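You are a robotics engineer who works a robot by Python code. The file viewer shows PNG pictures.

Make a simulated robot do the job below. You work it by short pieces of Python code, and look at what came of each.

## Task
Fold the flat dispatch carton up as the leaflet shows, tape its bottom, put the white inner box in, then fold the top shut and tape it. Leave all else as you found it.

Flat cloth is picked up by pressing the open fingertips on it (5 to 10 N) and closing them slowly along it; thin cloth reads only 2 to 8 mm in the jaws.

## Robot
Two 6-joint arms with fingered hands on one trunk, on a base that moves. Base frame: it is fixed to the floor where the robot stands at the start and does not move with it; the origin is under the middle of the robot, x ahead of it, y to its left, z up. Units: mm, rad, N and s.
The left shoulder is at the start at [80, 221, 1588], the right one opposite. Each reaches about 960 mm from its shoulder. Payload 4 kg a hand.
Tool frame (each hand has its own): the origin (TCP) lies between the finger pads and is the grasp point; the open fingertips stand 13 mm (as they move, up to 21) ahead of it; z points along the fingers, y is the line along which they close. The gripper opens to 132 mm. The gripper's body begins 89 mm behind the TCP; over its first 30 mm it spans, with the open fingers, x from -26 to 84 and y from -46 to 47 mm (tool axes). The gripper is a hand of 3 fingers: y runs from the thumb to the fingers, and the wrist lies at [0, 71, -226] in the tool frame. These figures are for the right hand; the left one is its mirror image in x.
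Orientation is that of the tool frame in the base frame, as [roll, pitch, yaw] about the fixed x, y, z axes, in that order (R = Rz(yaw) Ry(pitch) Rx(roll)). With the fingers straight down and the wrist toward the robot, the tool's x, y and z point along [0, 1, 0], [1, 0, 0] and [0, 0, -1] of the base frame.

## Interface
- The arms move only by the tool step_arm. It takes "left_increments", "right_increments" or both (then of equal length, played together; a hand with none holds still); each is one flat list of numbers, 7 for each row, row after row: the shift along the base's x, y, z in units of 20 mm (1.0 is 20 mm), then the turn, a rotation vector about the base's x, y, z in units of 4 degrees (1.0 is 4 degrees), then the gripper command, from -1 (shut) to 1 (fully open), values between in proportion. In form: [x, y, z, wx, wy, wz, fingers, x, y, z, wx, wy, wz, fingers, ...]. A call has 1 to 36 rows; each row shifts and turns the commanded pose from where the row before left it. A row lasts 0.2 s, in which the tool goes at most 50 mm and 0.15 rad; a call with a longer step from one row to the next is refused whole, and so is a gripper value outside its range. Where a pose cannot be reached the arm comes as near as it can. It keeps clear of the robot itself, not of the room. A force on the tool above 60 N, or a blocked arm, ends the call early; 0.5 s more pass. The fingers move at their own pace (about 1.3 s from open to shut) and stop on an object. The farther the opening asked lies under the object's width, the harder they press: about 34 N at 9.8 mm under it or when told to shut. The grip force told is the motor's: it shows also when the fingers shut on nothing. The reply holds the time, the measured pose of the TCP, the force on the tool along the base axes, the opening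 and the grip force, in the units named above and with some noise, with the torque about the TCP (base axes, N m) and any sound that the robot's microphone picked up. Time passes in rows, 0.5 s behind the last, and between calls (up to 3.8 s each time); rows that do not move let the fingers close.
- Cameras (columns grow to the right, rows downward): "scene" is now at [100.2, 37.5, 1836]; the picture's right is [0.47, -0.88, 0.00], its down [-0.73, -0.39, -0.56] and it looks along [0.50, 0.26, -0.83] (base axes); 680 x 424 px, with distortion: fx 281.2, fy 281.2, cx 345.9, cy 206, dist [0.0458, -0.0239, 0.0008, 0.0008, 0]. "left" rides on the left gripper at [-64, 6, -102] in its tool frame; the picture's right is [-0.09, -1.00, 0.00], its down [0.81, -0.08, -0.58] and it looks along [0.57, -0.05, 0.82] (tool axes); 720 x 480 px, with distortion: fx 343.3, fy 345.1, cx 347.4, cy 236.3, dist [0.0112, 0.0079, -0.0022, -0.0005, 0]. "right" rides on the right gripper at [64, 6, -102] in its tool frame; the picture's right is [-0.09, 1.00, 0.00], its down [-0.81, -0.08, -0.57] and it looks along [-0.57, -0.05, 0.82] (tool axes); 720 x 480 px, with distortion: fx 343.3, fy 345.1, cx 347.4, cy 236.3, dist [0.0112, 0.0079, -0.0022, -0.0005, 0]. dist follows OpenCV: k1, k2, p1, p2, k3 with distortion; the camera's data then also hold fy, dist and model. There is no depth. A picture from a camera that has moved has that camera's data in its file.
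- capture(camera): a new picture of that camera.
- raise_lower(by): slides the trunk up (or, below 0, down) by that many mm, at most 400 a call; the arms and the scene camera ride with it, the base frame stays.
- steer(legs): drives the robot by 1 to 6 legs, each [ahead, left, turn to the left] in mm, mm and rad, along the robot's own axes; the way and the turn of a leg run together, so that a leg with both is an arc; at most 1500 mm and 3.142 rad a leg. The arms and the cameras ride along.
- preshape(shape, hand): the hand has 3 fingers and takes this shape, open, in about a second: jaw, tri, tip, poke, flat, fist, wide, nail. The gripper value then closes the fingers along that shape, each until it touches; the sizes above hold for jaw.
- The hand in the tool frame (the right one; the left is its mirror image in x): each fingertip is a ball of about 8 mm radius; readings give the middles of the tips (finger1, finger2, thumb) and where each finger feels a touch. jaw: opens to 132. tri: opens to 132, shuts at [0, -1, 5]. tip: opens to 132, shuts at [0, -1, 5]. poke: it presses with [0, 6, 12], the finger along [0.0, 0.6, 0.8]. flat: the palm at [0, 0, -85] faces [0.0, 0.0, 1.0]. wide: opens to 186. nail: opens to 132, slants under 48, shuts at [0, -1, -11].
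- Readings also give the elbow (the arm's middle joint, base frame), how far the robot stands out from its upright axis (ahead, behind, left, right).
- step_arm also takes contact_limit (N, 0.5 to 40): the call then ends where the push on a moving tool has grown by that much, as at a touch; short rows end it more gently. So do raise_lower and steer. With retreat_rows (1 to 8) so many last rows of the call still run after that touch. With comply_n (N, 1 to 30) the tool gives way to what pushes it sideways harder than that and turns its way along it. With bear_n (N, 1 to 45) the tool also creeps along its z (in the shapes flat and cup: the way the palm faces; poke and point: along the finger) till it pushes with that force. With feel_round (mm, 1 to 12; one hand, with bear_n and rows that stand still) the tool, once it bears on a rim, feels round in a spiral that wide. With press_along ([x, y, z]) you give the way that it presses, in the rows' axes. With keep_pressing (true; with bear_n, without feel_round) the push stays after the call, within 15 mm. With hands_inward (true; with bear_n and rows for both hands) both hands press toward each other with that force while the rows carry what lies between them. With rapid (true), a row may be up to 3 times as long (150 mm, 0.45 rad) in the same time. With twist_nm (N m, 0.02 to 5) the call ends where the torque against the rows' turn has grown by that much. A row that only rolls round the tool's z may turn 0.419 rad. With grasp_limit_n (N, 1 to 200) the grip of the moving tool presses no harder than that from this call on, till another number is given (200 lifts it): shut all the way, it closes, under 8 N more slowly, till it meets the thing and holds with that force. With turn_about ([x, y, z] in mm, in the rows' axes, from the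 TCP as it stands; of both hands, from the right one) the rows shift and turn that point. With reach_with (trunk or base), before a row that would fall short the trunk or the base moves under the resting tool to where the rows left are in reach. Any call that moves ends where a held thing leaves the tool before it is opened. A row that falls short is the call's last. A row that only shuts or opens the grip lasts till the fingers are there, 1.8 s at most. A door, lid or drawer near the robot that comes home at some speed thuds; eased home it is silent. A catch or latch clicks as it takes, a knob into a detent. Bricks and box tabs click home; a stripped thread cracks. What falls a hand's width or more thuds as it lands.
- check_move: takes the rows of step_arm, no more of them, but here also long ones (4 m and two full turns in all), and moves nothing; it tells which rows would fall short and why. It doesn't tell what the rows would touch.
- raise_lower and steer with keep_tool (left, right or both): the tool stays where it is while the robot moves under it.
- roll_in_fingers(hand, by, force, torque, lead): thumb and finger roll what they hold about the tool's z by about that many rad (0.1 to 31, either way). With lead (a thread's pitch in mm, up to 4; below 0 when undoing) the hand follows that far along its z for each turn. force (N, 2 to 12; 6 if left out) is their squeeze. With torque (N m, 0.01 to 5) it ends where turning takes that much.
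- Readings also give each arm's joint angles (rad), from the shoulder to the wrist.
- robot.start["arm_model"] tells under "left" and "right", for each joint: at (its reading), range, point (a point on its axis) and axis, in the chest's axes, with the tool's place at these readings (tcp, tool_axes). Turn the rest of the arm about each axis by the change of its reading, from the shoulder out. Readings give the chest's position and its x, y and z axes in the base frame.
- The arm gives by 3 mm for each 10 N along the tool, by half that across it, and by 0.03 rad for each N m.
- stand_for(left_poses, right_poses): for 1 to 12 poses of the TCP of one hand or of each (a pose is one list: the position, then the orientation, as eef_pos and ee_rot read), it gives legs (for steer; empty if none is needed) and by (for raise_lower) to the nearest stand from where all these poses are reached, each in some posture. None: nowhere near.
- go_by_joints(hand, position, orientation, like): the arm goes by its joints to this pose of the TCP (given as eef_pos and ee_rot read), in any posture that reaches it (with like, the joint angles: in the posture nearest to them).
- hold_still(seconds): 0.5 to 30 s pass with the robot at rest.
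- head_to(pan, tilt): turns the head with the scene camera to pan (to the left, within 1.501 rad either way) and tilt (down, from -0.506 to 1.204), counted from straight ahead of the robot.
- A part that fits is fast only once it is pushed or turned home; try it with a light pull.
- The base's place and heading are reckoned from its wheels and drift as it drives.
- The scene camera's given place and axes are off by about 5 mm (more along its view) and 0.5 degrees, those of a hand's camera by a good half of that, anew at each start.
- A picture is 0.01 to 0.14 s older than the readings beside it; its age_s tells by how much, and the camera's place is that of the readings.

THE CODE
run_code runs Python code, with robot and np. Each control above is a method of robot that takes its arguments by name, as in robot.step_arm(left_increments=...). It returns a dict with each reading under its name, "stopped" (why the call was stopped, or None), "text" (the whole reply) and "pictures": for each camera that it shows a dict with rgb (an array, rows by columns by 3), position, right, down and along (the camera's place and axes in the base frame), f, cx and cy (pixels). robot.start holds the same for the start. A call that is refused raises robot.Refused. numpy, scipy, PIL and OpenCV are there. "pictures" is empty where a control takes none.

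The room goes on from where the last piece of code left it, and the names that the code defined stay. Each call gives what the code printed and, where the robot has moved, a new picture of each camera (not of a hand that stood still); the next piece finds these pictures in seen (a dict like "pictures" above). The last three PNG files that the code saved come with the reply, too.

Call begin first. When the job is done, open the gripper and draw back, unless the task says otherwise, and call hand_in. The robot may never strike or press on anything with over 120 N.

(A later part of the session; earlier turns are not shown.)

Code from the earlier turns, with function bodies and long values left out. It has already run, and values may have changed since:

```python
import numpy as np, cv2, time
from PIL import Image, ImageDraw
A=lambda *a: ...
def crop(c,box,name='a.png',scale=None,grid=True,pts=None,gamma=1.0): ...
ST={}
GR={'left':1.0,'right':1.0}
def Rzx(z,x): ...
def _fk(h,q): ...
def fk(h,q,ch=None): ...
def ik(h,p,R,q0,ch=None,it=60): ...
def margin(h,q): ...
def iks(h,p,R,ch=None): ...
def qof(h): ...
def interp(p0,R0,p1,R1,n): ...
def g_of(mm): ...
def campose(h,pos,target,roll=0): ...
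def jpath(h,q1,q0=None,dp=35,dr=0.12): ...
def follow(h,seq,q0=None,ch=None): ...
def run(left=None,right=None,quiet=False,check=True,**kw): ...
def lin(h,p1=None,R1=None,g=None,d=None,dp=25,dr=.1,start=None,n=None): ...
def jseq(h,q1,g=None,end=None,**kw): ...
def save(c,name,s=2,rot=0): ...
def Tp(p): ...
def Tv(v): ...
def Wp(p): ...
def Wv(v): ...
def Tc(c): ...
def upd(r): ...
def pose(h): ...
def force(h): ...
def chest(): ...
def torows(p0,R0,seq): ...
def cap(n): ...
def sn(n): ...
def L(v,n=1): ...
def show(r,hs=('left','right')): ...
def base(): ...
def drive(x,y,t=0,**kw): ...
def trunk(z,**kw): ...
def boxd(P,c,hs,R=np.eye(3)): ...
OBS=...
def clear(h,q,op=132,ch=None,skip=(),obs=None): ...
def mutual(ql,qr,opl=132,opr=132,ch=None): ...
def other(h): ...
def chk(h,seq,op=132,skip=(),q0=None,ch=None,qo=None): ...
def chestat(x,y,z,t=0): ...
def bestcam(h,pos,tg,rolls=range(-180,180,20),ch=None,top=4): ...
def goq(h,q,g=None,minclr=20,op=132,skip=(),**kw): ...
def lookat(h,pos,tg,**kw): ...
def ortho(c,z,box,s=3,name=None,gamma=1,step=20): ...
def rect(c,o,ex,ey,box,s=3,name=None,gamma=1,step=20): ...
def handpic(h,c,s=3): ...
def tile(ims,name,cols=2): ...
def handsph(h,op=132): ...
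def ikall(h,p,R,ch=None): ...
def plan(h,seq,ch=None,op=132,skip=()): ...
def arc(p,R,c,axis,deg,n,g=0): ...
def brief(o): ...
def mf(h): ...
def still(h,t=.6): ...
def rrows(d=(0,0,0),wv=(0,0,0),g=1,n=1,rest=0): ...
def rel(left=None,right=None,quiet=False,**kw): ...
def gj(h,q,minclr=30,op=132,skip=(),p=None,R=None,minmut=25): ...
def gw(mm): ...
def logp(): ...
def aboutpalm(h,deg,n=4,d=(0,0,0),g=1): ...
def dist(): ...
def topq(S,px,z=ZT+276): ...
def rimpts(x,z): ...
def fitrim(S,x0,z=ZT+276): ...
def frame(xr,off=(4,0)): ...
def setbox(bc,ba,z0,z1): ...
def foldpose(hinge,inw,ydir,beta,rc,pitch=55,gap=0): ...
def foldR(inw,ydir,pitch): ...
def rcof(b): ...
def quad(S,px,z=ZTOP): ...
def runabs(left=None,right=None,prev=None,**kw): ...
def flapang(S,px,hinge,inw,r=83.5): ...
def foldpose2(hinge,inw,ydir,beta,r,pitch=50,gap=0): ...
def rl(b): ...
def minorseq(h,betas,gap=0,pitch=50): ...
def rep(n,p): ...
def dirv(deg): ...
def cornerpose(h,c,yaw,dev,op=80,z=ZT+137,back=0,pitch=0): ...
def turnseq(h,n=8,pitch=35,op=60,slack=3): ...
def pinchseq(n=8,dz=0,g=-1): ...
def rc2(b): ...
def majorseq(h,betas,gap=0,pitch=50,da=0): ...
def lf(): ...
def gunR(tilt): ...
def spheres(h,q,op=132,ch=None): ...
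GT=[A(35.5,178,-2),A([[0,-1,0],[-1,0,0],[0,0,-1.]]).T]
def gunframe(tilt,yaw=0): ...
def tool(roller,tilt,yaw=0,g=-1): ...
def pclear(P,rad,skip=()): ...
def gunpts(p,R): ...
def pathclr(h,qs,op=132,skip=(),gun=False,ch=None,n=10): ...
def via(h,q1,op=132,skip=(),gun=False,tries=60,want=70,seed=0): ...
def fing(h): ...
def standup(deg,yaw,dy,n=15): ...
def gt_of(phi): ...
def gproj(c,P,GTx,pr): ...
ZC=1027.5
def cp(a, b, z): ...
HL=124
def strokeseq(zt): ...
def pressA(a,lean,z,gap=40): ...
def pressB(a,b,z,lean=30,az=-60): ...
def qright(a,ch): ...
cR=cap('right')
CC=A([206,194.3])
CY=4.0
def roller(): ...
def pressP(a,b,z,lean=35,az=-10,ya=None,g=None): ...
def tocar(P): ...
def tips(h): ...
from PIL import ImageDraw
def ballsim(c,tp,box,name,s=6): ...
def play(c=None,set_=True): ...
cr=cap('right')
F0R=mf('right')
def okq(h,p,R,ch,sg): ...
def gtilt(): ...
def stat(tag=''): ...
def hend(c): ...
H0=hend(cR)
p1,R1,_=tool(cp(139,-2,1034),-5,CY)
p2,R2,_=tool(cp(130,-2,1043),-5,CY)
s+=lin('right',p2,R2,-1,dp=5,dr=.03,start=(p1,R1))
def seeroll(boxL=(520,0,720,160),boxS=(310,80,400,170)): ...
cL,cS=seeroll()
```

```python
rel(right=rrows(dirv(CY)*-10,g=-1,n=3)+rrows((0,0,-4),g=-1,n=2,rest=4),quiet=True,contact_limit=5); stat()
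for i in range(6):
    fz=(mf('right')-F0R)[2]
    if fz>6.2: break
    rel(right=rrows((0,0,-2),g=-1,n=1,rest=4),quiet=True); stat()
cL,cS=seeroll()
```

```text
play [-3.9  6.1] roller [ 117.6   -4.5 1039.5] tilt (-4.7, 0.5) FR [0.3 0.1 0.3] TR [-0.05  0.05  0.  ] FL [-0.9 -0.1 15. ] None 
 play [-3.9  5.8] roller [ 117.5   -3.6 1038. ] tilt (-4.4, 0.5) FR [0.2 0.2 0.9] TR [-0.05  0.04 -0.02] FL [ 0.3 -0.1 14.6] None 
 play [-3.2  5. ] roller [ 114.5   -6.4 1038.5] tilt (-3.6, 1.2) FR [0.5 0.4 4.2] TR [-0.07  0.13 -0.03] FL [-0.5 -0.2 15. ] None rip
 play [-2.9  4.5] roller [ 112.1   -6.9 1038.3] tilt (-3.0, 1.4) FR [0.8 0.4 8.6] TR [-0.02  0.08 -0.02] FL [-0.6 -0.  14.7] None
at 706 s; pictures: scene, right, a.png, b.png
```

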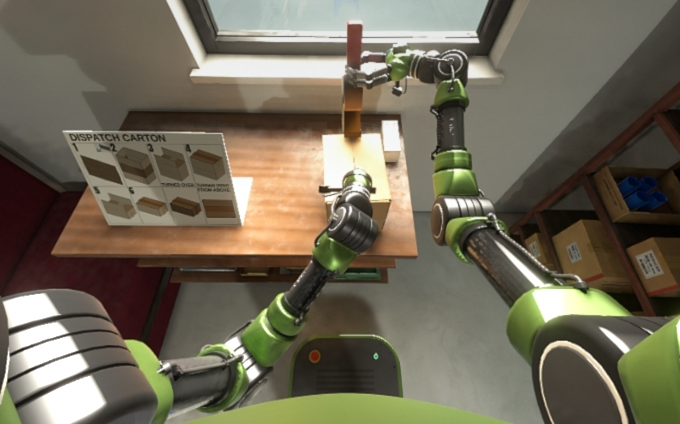

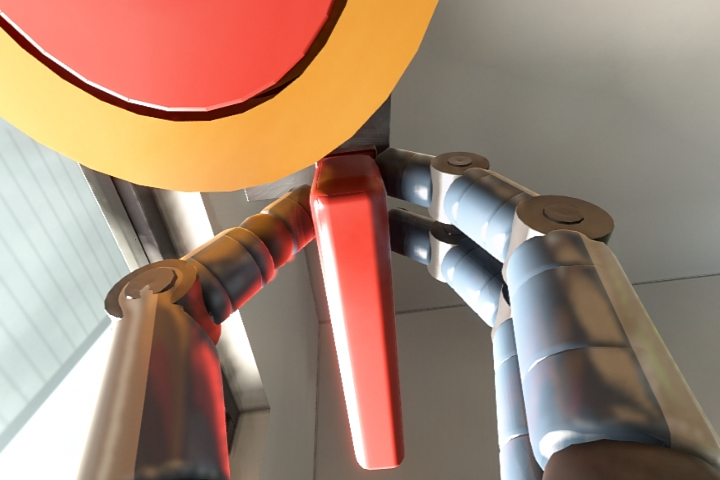

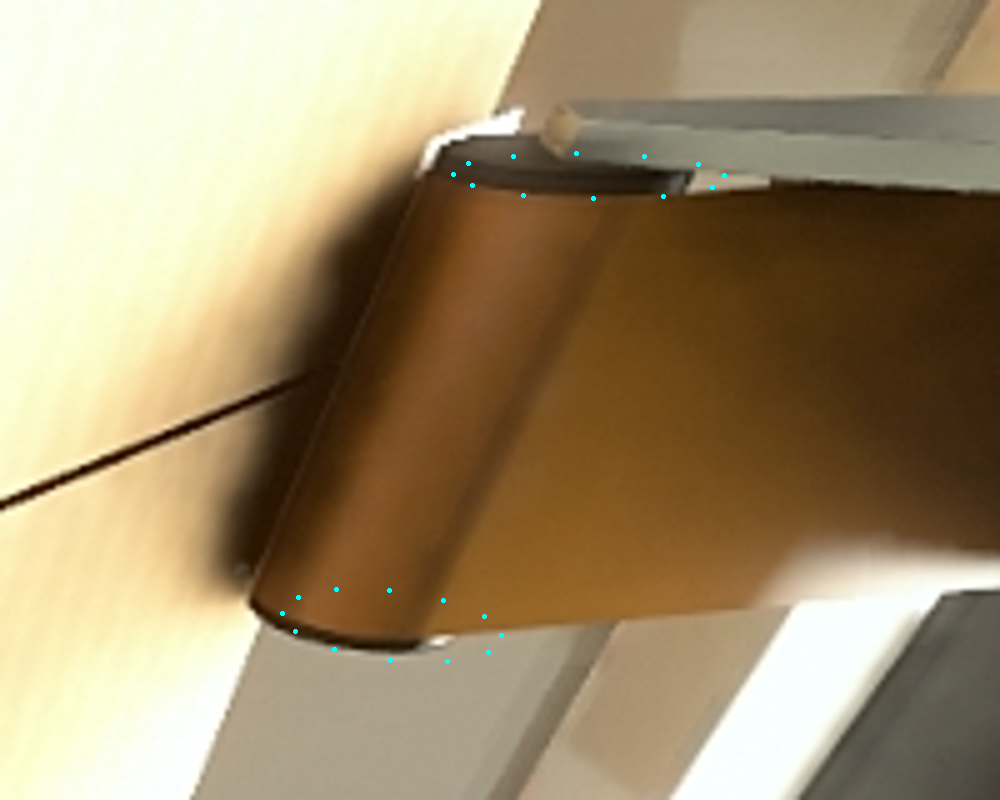

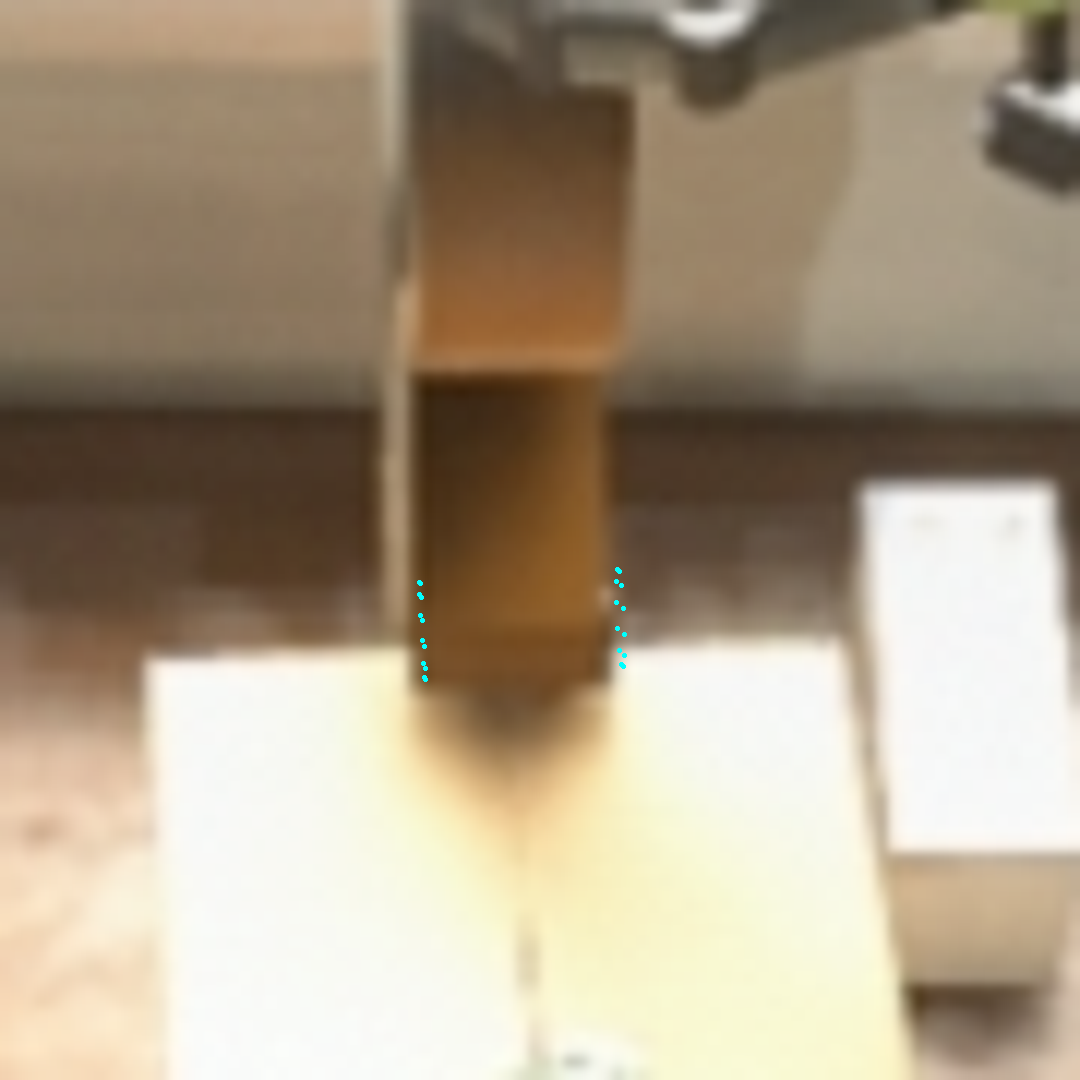

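```python
def rollon(n,da=-12,db=0,N=8,verbose=True):
    for i in range(n):
        fz=(mf('right')-F0R)[2]; dz=float(np.clip((fz-N)/2.1*.7,-1.5,1.5))
        rel(right=rrows(dirv(CY)*da+dirv(CY+90)*db+A([0,0,dz]),g=-1,n=3,rest=3),quiet=True)
        if verbose: stat()
        f=mf('right')-F0R
        if abs(f[0])>3 or f[2]>16 or abs(f[1])>2.5: print('halt'); break
rollon(4,db=.8)
cL,cS=seeroll((400,0,720,220),(310,90,400,180))
```

```text
play [-2.4  4.7] roller [ 103.3   -6.8 1037.2] tilt (-3.4, 1.8) FR [ 1.1  0.3 10. ] TR [-0.02  0.09  0.02] FL [ 0.3  0.6 13.7] None rip
 play [-2.7  5. ] roller [  90.4   -5.7 1037.5] tilt (-3.6, 1.5) FR [ 0.8 -0.3  7.8] TR [-0.06  0.11  0.03] FL [-1.  -0.1 15. ] None 
 play [-2.7  4.7] roller [  77.8   -5.4 1037.8] tilt (-3.4, 1.6) FR [1.2 0.1 8.3] TR [-0.06  0.07 -0.01] FL [-1.5 -0.5 15. ] None rip
 play [-2.9  5. ] roller [  65.9   -3.4 1038. ] tilt (-3.6, 1.4) FR [0.7 0.  6.3] TR [-0.02  0.1   0.  ] FL [-0.7 -0.2 14.1] None
at 711 s; pictures: scene, right, a.png, b.png
```

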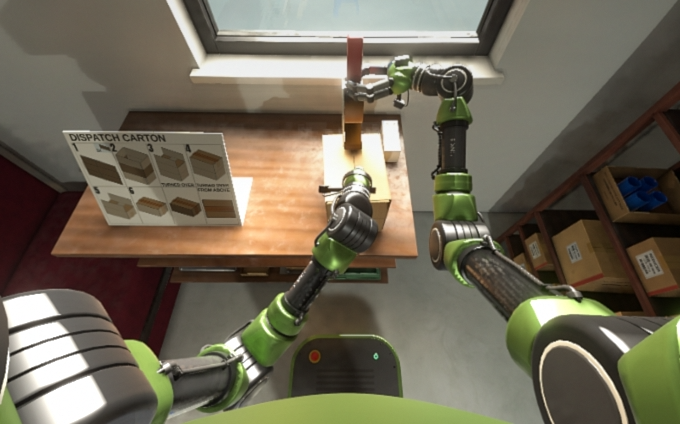

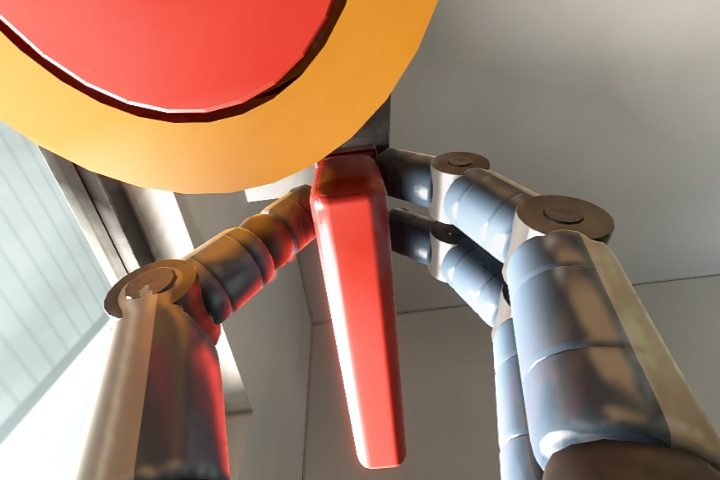

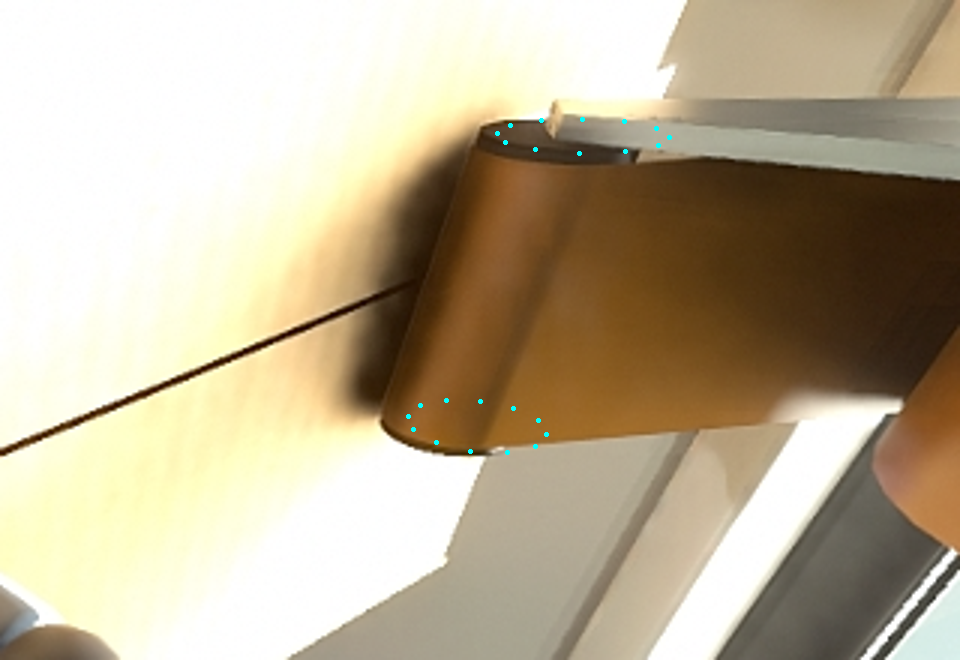

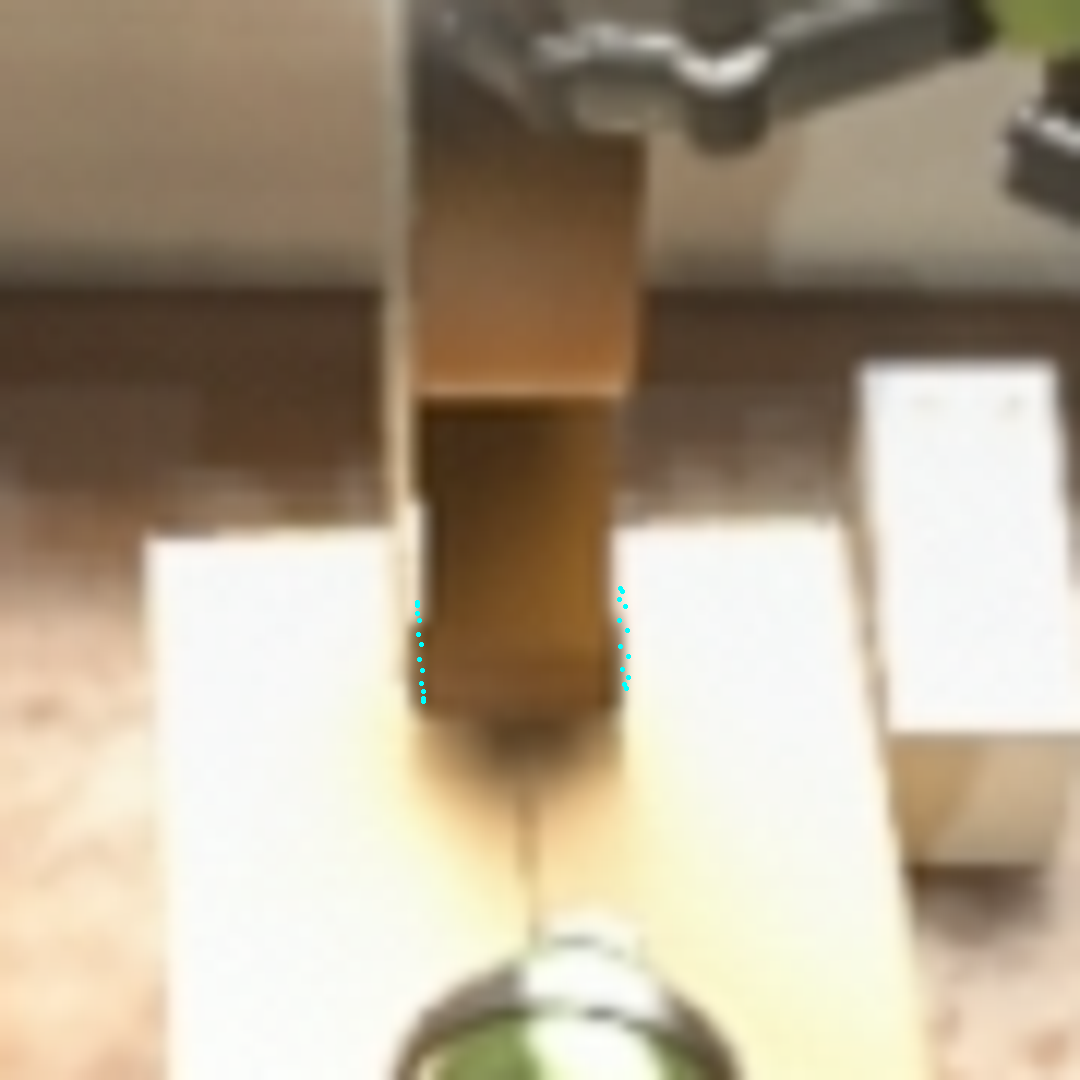

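```python
rollon(7,da=-13,N=8.5)
cL,cS=seeroll((300,0,720,300),(310,100,400,190))
print(mutual(qof('left'),qof('right'),8,20))
```

```text
play [-2.9  4.5] roller [  51.9   -4.2 1039.2] tilt (-3.1, 1.4) FR [0.9 0.2 8. ] TR [-0.04  0.09 -0.02] FL [-0.4 -0.2 14. ] None rip
 play [-2.9  4.5] roller [  40.1   -2.7 1038. ] tilt (-3.1, 1.4) FR [0.9 0.4 8.9] TR [-0.01  0.08  0.  ] FL [-0.8  0.1 14.4] None rip
 play [-2.9  4.5] roller [  27.    -4.  1037.3] tilt (-3.1, 1.4) FR [ 1.  -0.3  8.5] TR [-0.04  0.08 -0.03] FL [-1.  -0.3 14.4] None 
 play [-2.9  4.2] roller [  12.5   -2.4 1035.9] tilt (-2.8, 1.4) FR [ 1.2 -0.1  8.2] TR [-0.03  0.07 -0.02] FL [-0.9  0.1 14.5] None rip
 play [-3.2  4.2] roller [  -1.6   -2.7 1038.2] tilt (-2.8, 1.1) FR [1.3 0.2 8.4] TR [-0.03  0.12 -0.01] FL [-2.   0.1 14.7] None rip
 play [-3.2  3.9] roller [ -15.    -2.6 1037.8] tilt (-2.6, 1.1) FR [ 1.1  0.5 10.2] TR [-0.03  0.11  0.03] FL [-1.1  0.1 14.4] None 
 play [-3.2  3.9] roller [ -27.2   -3.5 1037.2] tilt (-2.6, 1.1) FR [0.7 0.4 9. ] TR [0.03 0.07 0.01] FL [-1.2  0.3 14.3] None rip
(88, 13, 1)
at 721 s; pictures: scene, right, a.png, b.png
```

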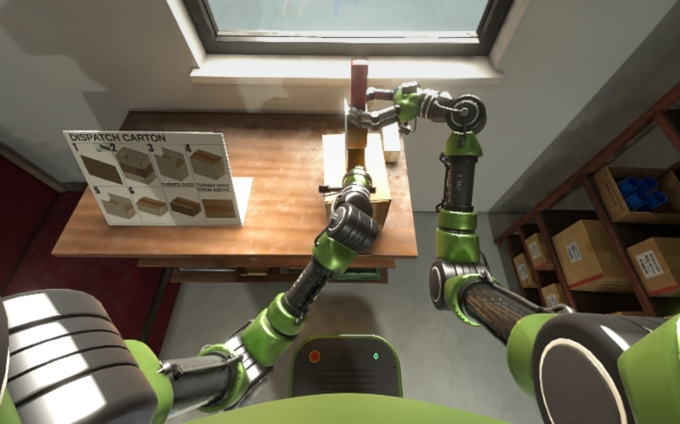

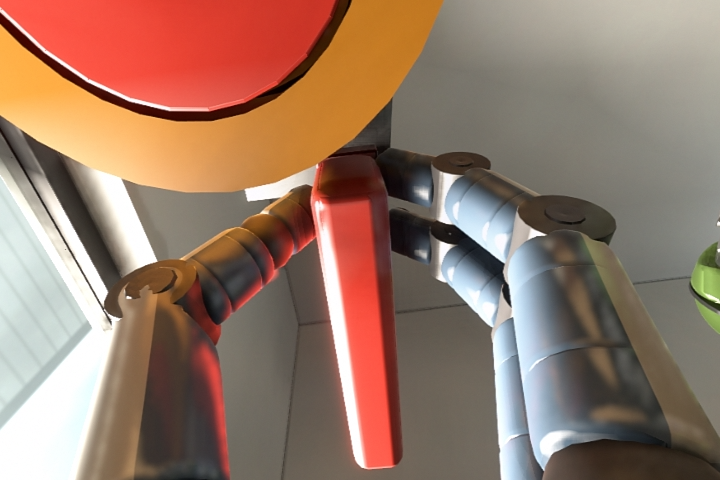

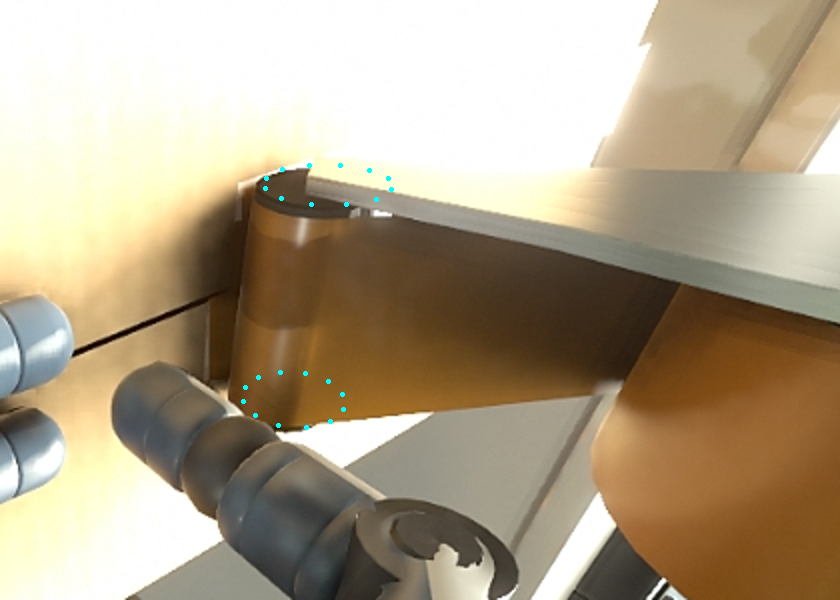

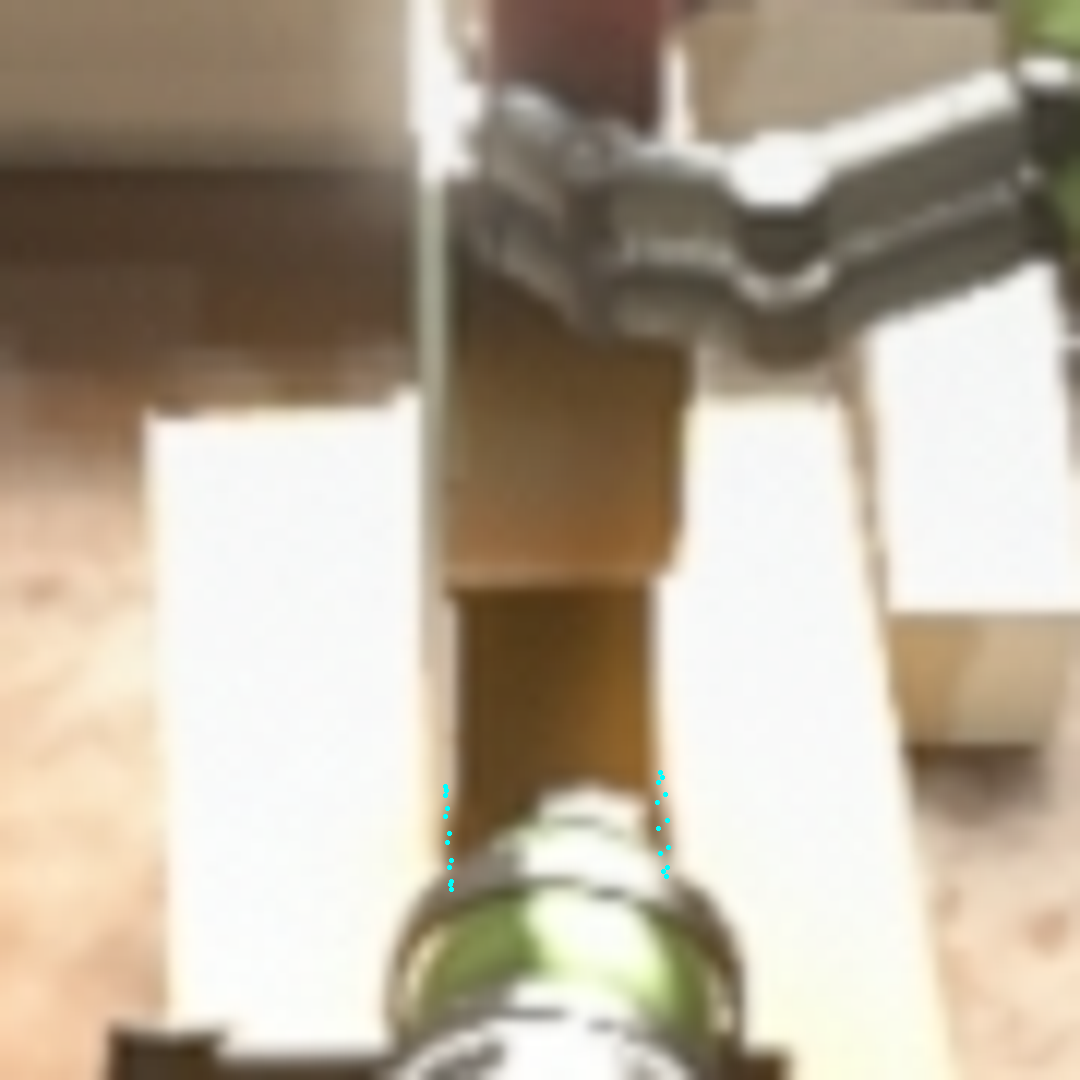

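```python
def gunobs():
    p,R=pose('right'); G=R@GT[1].T; o=p-G@GT[0]
    OBS['gunA']=(o+G@A([52,75,0]),(65,88,30),G); OBS['gunB']=(o+G@A([35,225,0]),(12,68,24),G)
gunobs(); setbox(A([CC[0],CC[1],0]),dirv(CY),838,ZC)
rel(right=rrows((0,0,1.3),g=-1,n=1,rest=3),quiet=True); stat()
rel(left=rrows((0,0,8),g=g_of(8),n=4,rest=1)+rrows(dirv(CY)*-10+A([0,0,25]),g=g_of(8),n=3,rest=3),right=rrows(g=-1,n=1),quiet=True); stat()
cL=cap('left'); save(cL,'a.png')
w1=pressP(-80,130,ZC+50,35,-35,180); w2=pressP(40,125,ZC+50,40,-65,180); w3=pressP(70,10,ZC+25,40,-65,180)
s=lin('left',*w1); s+=lin('left',*w2,start=w1[:2]); print(chk('left',s,op=8))
```

```text
play [-3.4  4.2] roller [ -26.9   -2.4 1037.4] tilt (-2.7, 0.9) FR [ 0.4 -0.2  5.1] TR [-0.05  0.1  -0.02] FL [-1.1 -0.3 15.1] None 
 play [-3.4  3.9] roller [ -26.4   -2.5 1037.2] tilt (-2.5, 0.9) FR [0.3 0.5 3.6] TR [-0.02  0.15  0.02] FL [-0.1 -0.4 -0.2] None 
{'err': np.float64(0.0), 'mar': 0.16, 'clr': (27, 'gunA', 9), 'mut': (80, 10, 1), 'q': [0.01, 0.26, 0.0, 1.96, 0.32, -1.15, -2.68]}
at 724 s; pictures: scene, left, a.png
```

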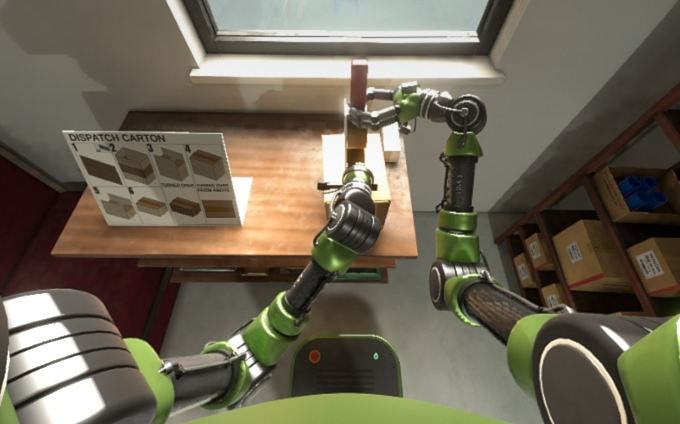

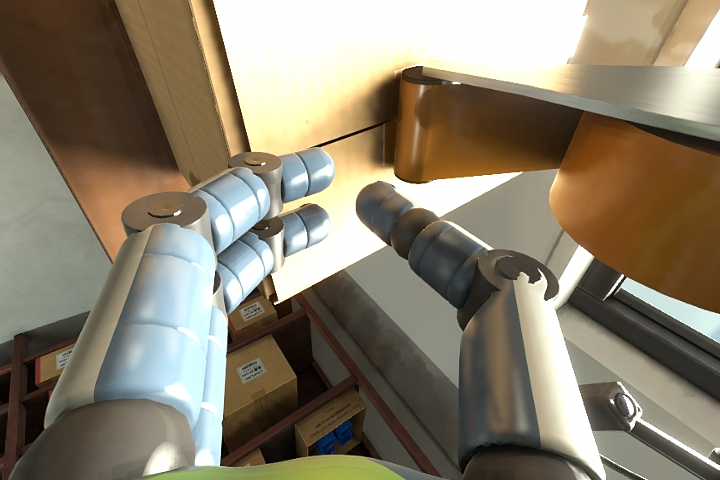

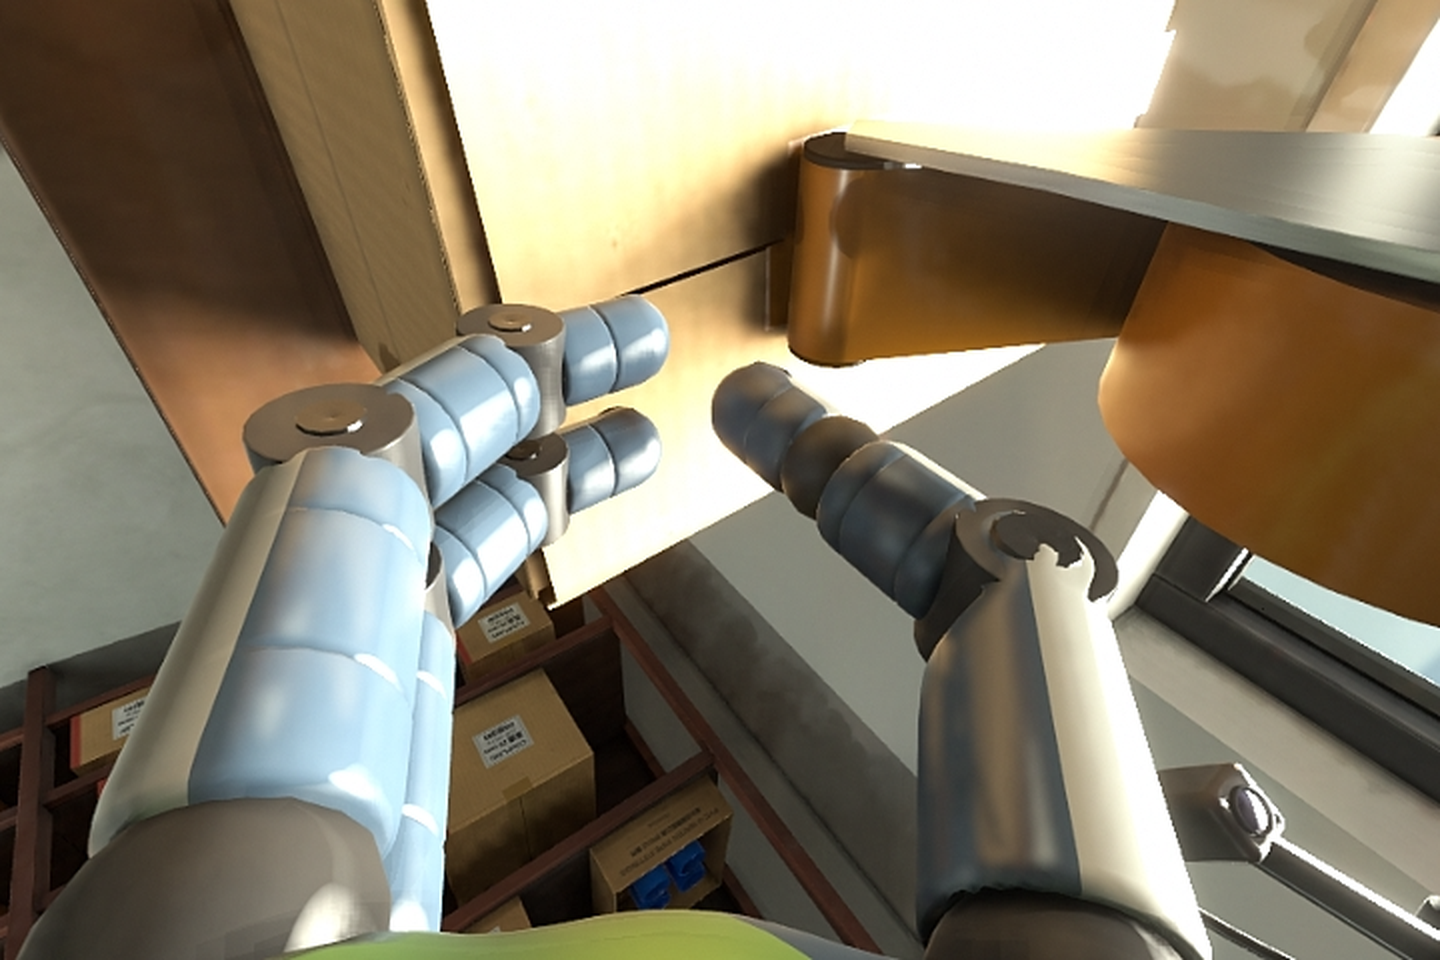

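```python
run(left=s+[s[-1]]*2,quiet=True); 
rel(right=rrows((0,0,-1.5),g=-1,n=1,rest=3),quiet=True); stat()
rollon(4,da=-13,N=7.5)
cL=cap('left'); save(cL,'a.png',rot=2)
```

```text
play [-3.2  3.7] roller [ -28.4   -3.1 1037.3] tilt (-2.2, 1.2) FR [1.1 0.4 7.9] TR [-0.03  0.11  0.03] FL [ 0.2 -0.3 -0.2] None 
 play [-3.2  3.2] roller [ -42.1   -3.1 1036.8] tilt (-1.6, 1.2) FR [0.7 0.2 7.7] TR [-0.03  0.15  0.01] FL [-0.2 -0.4 -0. ] None rip
 play [-3.7  3.2] roller [ -55.2   -2.7 1037.6] tilt (-1.6, 0.7) FR [0.7 0.1 7.2] TR [-0.06  0.11 -0.01] FL [ 0.1 -0.  -0.1] None 
 play [-3.4  3.2] roller [ -68.8   -1.9 1037.7] tilt (-1.6, 0.9) FR [0.8 0.3 6.9] TR [0.01 0.1  0.  ] FL [ 0.2 -0.1  0.2] None rip
 play [-3.4  3.2] roller [ -81.7   -1.8 1037.1] tilt (-1.6, 0.9) FR [0.8 0.1 7. ] TR [-0.02  0.12  0.01] FL [-0.1  0.   0. ] None rip
at 734 s; pictures: scene, right, left, a.png
```

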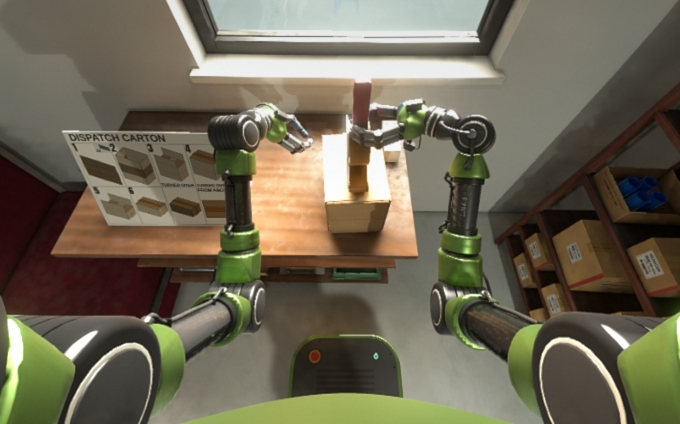

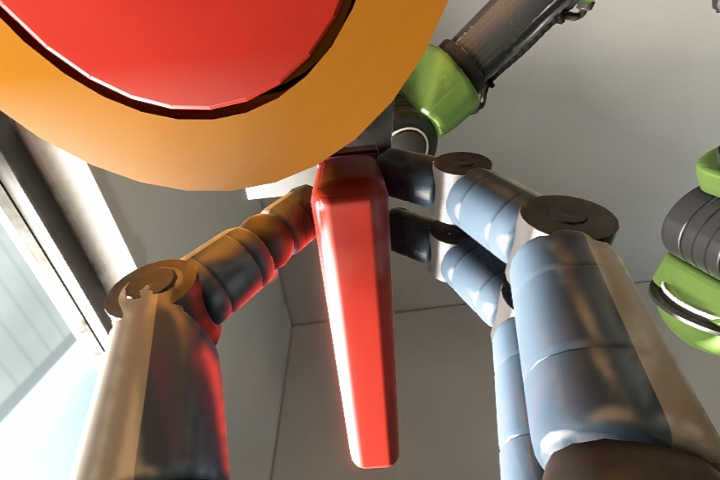

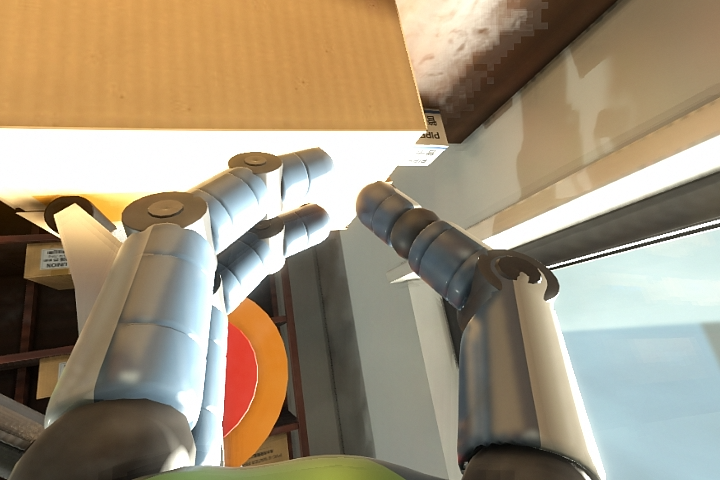

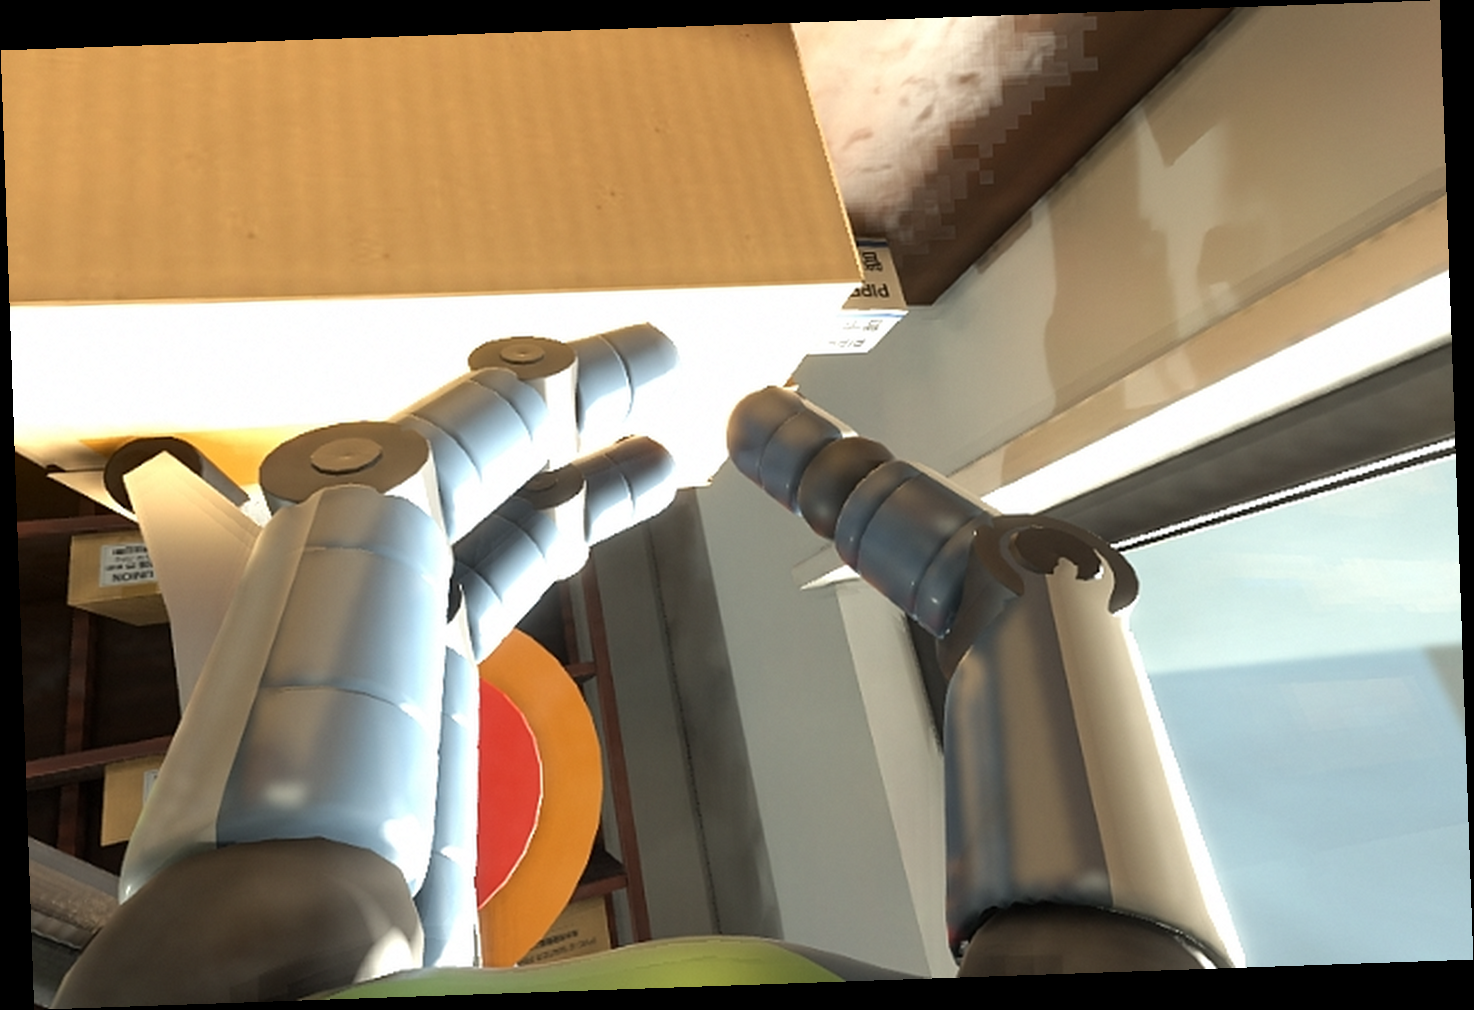

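```python
gunobs()
for a,b,lean,az,ya in [(80,25,20,-65,180),(80,40,25,-50,170),(80,45,25,-30,165),(85,30,15,-45,175),(85,45,30,-25,160),(85,30,10,-60,185)]:
    w=pressP(a,b,ZC+20,lean,az,ya); s=lin('left',*w); s+=lin('left',*pressP(a,b,ZC,lean,az,ya),start=w[:2])
    tz=(s[-1][0]+A([[-12,11.5,4.6],[12,11.5,4.6],[0,-13.5,4]])@w[1].T)[:,2]-ZC
    print(a,b,lean,az,ya,chk('left',s,op=8,skip=('carton',)),tz.round(1))
```

```text
80 25 20 -65 180 {'err': np.float64(0.0), 'mar': 0.33, 'clr': (-2, 'gunA', 2), 'mut': (29, 19, 8), 'q': [-0.28, 0.5, 0.0, 1.58, -0.07, -1.19, -2.65]} [ 4.2 11.8 12. ]
80 40 25 -50 170 {'err': np.float64(0.0), 'mar': 0.18, 'clr': (9, 'gunA', 2), 'mut': (48, 19, 8), 'q': [-0.25, 0.39, 0.0, 1.68, 0.02, -1.03, -2.82]} [ 4.6 11.4 16.3]
80 45 25 -30 165 {'err': np.float64(0.0), 'mar': 0.04, 'clr': (11, 'gunA', 1), 'mut': (33, 19, 4), 'q': [-0.29, 0.36, 0.0, 1.72, -0.05, -0.96, -2.96]} [ 6.6  9.4 18.7]
85 30 15 -45 175 {'err': np.float64(0.0), 'mar': 0.23, 'clr': (-4, 'gunA', 15), 'mut': (12, 19, 8), 'q': [-0.32, 0.51, 0.0, 1.56, -0.14, -1.17, -2.76]} [ 6.  10.  13.5]
85 45 30 -25 160 {'err': np.float64(8.1), 'mar': 0.0, 'clr': (7, 'gunA', 2), 'mut': (37, 19, 4), 'q': [-0.29, 0.31, 0.0, 1.74, 0.0, -0.84, -3.0]} [ 7.4  8.6 21. ]
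85 30 10 -60 185 {'err': np.float64(0.0), 'mar': 0.34, 'clr': (-8, 'gunA', 15), 'mut': (12, 19, 8), 'q': [-0.33, 0.59, 0.0, 1.47, -0.24, -1.3, -2.61]} [ 6.1  9.9 10.4]
at 734 s; pictures: none, as the robot has not moved
```

```python
for a,b,lean,az,ya in [(80,45,40,-65,180),(85,40,40,-80,180),(85,45,35,-75,175),(85,45,40,-55,170),(85,45,45,-50,165)]:
    w=pressP(a,b,ZC+20,lean,az,ya); s=lin('left',*w); s+=lin('left',*pressP(a,b,ZC,lean,az,ya),start=w[:2])
    tp=(s[-1][0]+A([[-12,11.5,4.6],[12,11.5,4.6],[0,-13.5,4]])@w[1].T)
    print(a,b,lean,az,ya,chk('left',s,op=8,skip=('carton',)),tocar(tp).tolist())
```

```text
80 45 40 -65 180 {'err': np.float64(0.0), 'mar': 0.35, 'clr': (18, 'gunA', 1), 'mut': (98, 19, 8), 'q': [-0.15, 0.33, 0.0, 1.7, 0.18, -0.94, -2.58]} [[80.0, 54.6, 1028.2], [80.0, 35.4, 1042.8], [103.9, 49.5, 1041.4]]
85 40 40 -80 180 {'err': np.float64(0.0), 'mar': 0.33, 'clr': (24, 'gunA', 1), 'mut': (114, 19, 8), 'q': [-0.11, 0.43, 0.0, 1.57, 0.35, -1.05, -2.67]} [[85.0, 49.3, 1027.9], [85.0, 30.7, 1043.1], [109.8, 42.2, 1038.1]]
85 45 35 -75 175 {'err': np.float64(0.0), 'mar': 0.26, 'clr': (24, 'gunA', 1), 'mut': (103, 19, 8), 'q': [-0.14, 0.42, 0.0, 1.6, 0.29, -1.04, -2.74]} [[85.9, 55.0, 1028.9], [84.1, 35.0, 1042.1], [109.6, 45.9, 1040.1]]
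85 45 40 -55 170 {'err': np.float64(0.0), 'mar': 0.26, 'clr': (19, 'gunA', 1), 'mut': (92, 19, 4), 'q': [-0.18, 0.29, 0.0, 1.72, 0.18, -0.8, -2.74]} [[86.8, 55.2, 1029.4], [83.2, 34.8, 1041.6], [107.7, 47.2, 1045.7]]
85 45 45 -50 165 {'err': np.float64(0.0), 'mar': 0.18, 'clr': (18, 'gunA', 1), 'mut': (97, 19, 0), 'q': [-0.18, 0.23, 0.0, 1.75, 0.23, -0.64, -2.82]} [[87.7, 55.1, 1029.5], [82.3, 34.9, 1041.5], [106.3, 47.0, 1048.5]]
at 734 s; pictures: none, as the robot has not moved
```

```python
w=pressP(85,36,ZC+7.5+12,40,-75,180); s=lin('left',*w); print(chk('left',s,op=8,skip=('carton',)))
run(left=s+[s[-1]]*3,quiet=True,contact_limit=5); print(tocar(tips('left')),mf('left'))
def pressL(N,maxn=8,g=None):
    for i in range(maxn):
        fz=mf('left')[2]
        if abs(fz-N)<1.5: break
        dz=-4 if fz<.8 else float(np.clip((fz-N)/1.6,-3,3))
        rel(left=rrows((0,0,dz),g=GR['left'],n=2,rest=3),quiet=True); print(round(dz,1),mf('left').round(1),tocar(tips('left'))[:,2])
pressL(9); stat()
```

```text
{'err': np.float64(0.0), 'mar': 0.34, 'clr': (21, 'gunA', 1), 'mut': (104, 19, 8), 'q': [-0.14, 0.42, 0.0, 1.64, 0.28, -1.05, -2.61]}
[[  83.6   42.9 1048.7]
 [  84.7   23.8 1064.1]
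 [ 109.6   36.5 1060.3]] [-0.279 -0.291 -0.01 ]
-4 [-0.3 -0.   0.3] [1044.  1059.4 1055.6]
-4 [-0.3  0.2 -0.2] [1038.6 1054.  1050.2]
-4 [-1.7 -0.5  4.7] [1038.8 1054.1 1050.3]
-2.7 [-2.5 -0.8  8.6] [1038.6 1054.  1050.1]
 play [-3.4  3.2] roller [ -82.4   -3.1 1036.5] tilt (-1.6, 0.9) FR [1.  0.5 6.8] TR [-0.02  0.1  -0.02] FL [-2.5 -0.8  8.6] None
at 743 s; pictures: scene, left
```

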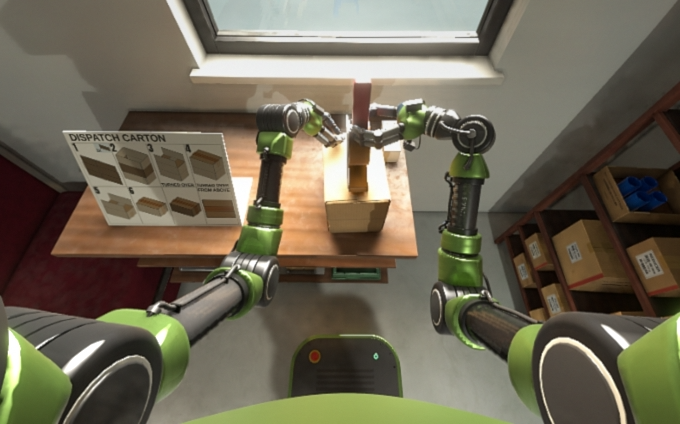

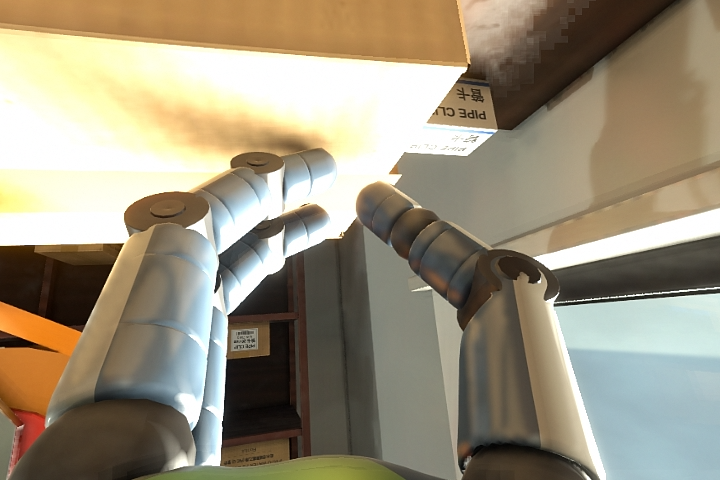

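```python
print(ST['stands out'])
def nearseq(zt):
    s=[tool(cp(-HL+4,0,zt+12),t,CY) for t in (0,-15,-30)]
    s+=[tool(cp(-HL-12*np.sin(np.radians(-t)),0,zt-3+12*np.cos(np.radians(-t))),t,CY) for t in (-45,-60,-75,-90)]
    s+=[tool(cp(-HL-12,0,zt-45),-90,CY)]+[tool(cp(-HL-18,0,zt-68),t,CY) for t in (-70,-50,-30,-15)]
    return s
for b in [(-398,218),(-460,218),(-460,160),(-500,180)]:
    for cz in (1425,1470):
        ch=chestat(*b,cz)
        o=[d for d in plan('right',nearseq(ZC),ch,op=20,skip=('carton','gunA','gunB')) if d['q0'][5]>0]
        ql=okq('left',*pose('left'),ch,-1)
        print(b,cz,[(d['mar'],d['sing'],d['clr'][:2]) for d in o[:1]],np.round(ql,2))
for s_ in nearseq(ZC):
    q=okq('right',s_[0],s_[1],None,1); print(np.round(s_[0]),None if q is None else np.round(q,2),np.round(gunpts(s_[0],s_[1])[-1]))
```

```text
[747.0, 290.0, 301.0, 315.0]
(-398, 218) 1425 [(0.16, 1.07, (121, 'table'))] [-0.15  0.41  0.    1.63  0.28 -1.02 -2.62]
(-398, 218) 1470 [(0.09, 1.06, (121, 'table'))] [-0.15  0.37  0.    1.54  0.31 -0.91 -2.66]
(-460, 218) 1425 [(0.24, 1.04, (121, 'table'))] [-0.13  0.57  0.    1.36  0.32 -0.93 -2.67]
(-460, 218) 1470 [(0.15, 1.04, (121, 'table'))] [-0.13  0.54  0.    1.27  0.35 -0.82 -2.72]
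(-460, 160) 1425 [(0.38, 0.88, (121, 'table'))] [-0.03  0.56  0.    1.38  0.42 -0.97 -2.78]
(-460, 160) 1470 [(0.32, 0.89, (121, 'table'))] [-0.03  0.53  0.    1.29  0.46 -0.86 -2.84]
(-500, 180) 1425 [(0.36, 0.94, (121, 'table'))] [-0.06  0.68  0.    1.17  0.42 -0.88 -2.79]
(-500, 180) 1470 [(0.28, 0.94, (121, 'table'))] [-0.06  0.66  0.    1.07  0.46 -0.77 -2.86]
[ 124.  190. 1222.] [ 0.08  0.18  0.    2.08 -2.04  1.25  0.78] [ 121.  188. 1314.]
[  76.  186. 1226.] [ 0.11  0.03  0.    2.22 -1.89  1.14  0.51] [  49.  183. 1314.]
[  28.  183. 1217.] [ 0.14 -0.14  0.    2.3  -1.66  1.06  0.13] [ -21.  178. 1295.]
[ -28.  179. 1189.] [ 0.18 -0.33  0.    2.32 -1.35  1.1  -0.36] [ -95.  173. 1252.]
[ -67.  176. 1155.] [ 0.21 -0.45  0.    2.24 -1.1   1.26 -0.81] [-148.  170. 1198.]
[ -96.  174. 1111.] [ 0.24 -0.49  0.    2.1  -0.95  1.5  -1.18] [-185.  167. 1133.]
[-112.  173. 1062.] [ 0.24 -0.47  0.    1.91 -0.89  1.76 -1.5 ] [-204.  166. 1060.]
[-112.  173. 1020.] [ 0.24 -0.43  0.    1.76 -0.91  1.83 -1.59] [-204.  166. 1018.]
[ -94.  174. 1058.] [ 0.24 -0.48  0.    1.95 -0.97  1.54 -1.22] [-181.  167. 1086.]
[ -51.  177. 1106.] [ 0.2  -0.43  0.    2.12 -1.17  1.23 -0.74] [-123.  171. 1163.]
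[   6.  181. 1137.] [ 0.15 -0.28  0.    2.18 -1.51  1.07 -0.17] [ -43.  177. 1215.]
[  54.  185. 1146.] [ 0.12 -0.13  0.    2.13 -1.77  1.08  0.24] [  27.  182. 1234.]
at 743 s; pictures: none, as the robot has not moved
```

```python
rel(right=rrows((0,0,2),g=-1,n=1,rest=3),quiet=True); stat()
pL0=pose('left'); pR0=pose('right')
drive(-465,180,keep_tool='both')
still('left',.6); stat(); print(pose('left')[0]-pL0[0],pose('right')[0]-pR0[0])
```

```text
play [-3.4  3.4] roller [ -81.3   -2.8 1037.1] tilt (-2.0, 1.0) FR [0.3 0.2 4.4] TR [-0.05  0.09 -0.02] FL [-2.8 -0.7  9.8] None 
base (array([-463.003,  178.242]), 0.006000000000000005) None
 play [-3.4  3.2] roller [ -80.1   -3.  1038.2] tilt (-1.7, 0.9) FR [0.  0.  1.6] TR [-0.05  0.08 -0.01] FL [0.  0.2 5.7] None 
[3.975 2.36  1.1  ] [ 2.142 -0.265  1.   ]
at 747 s; pictures: scene, left
```

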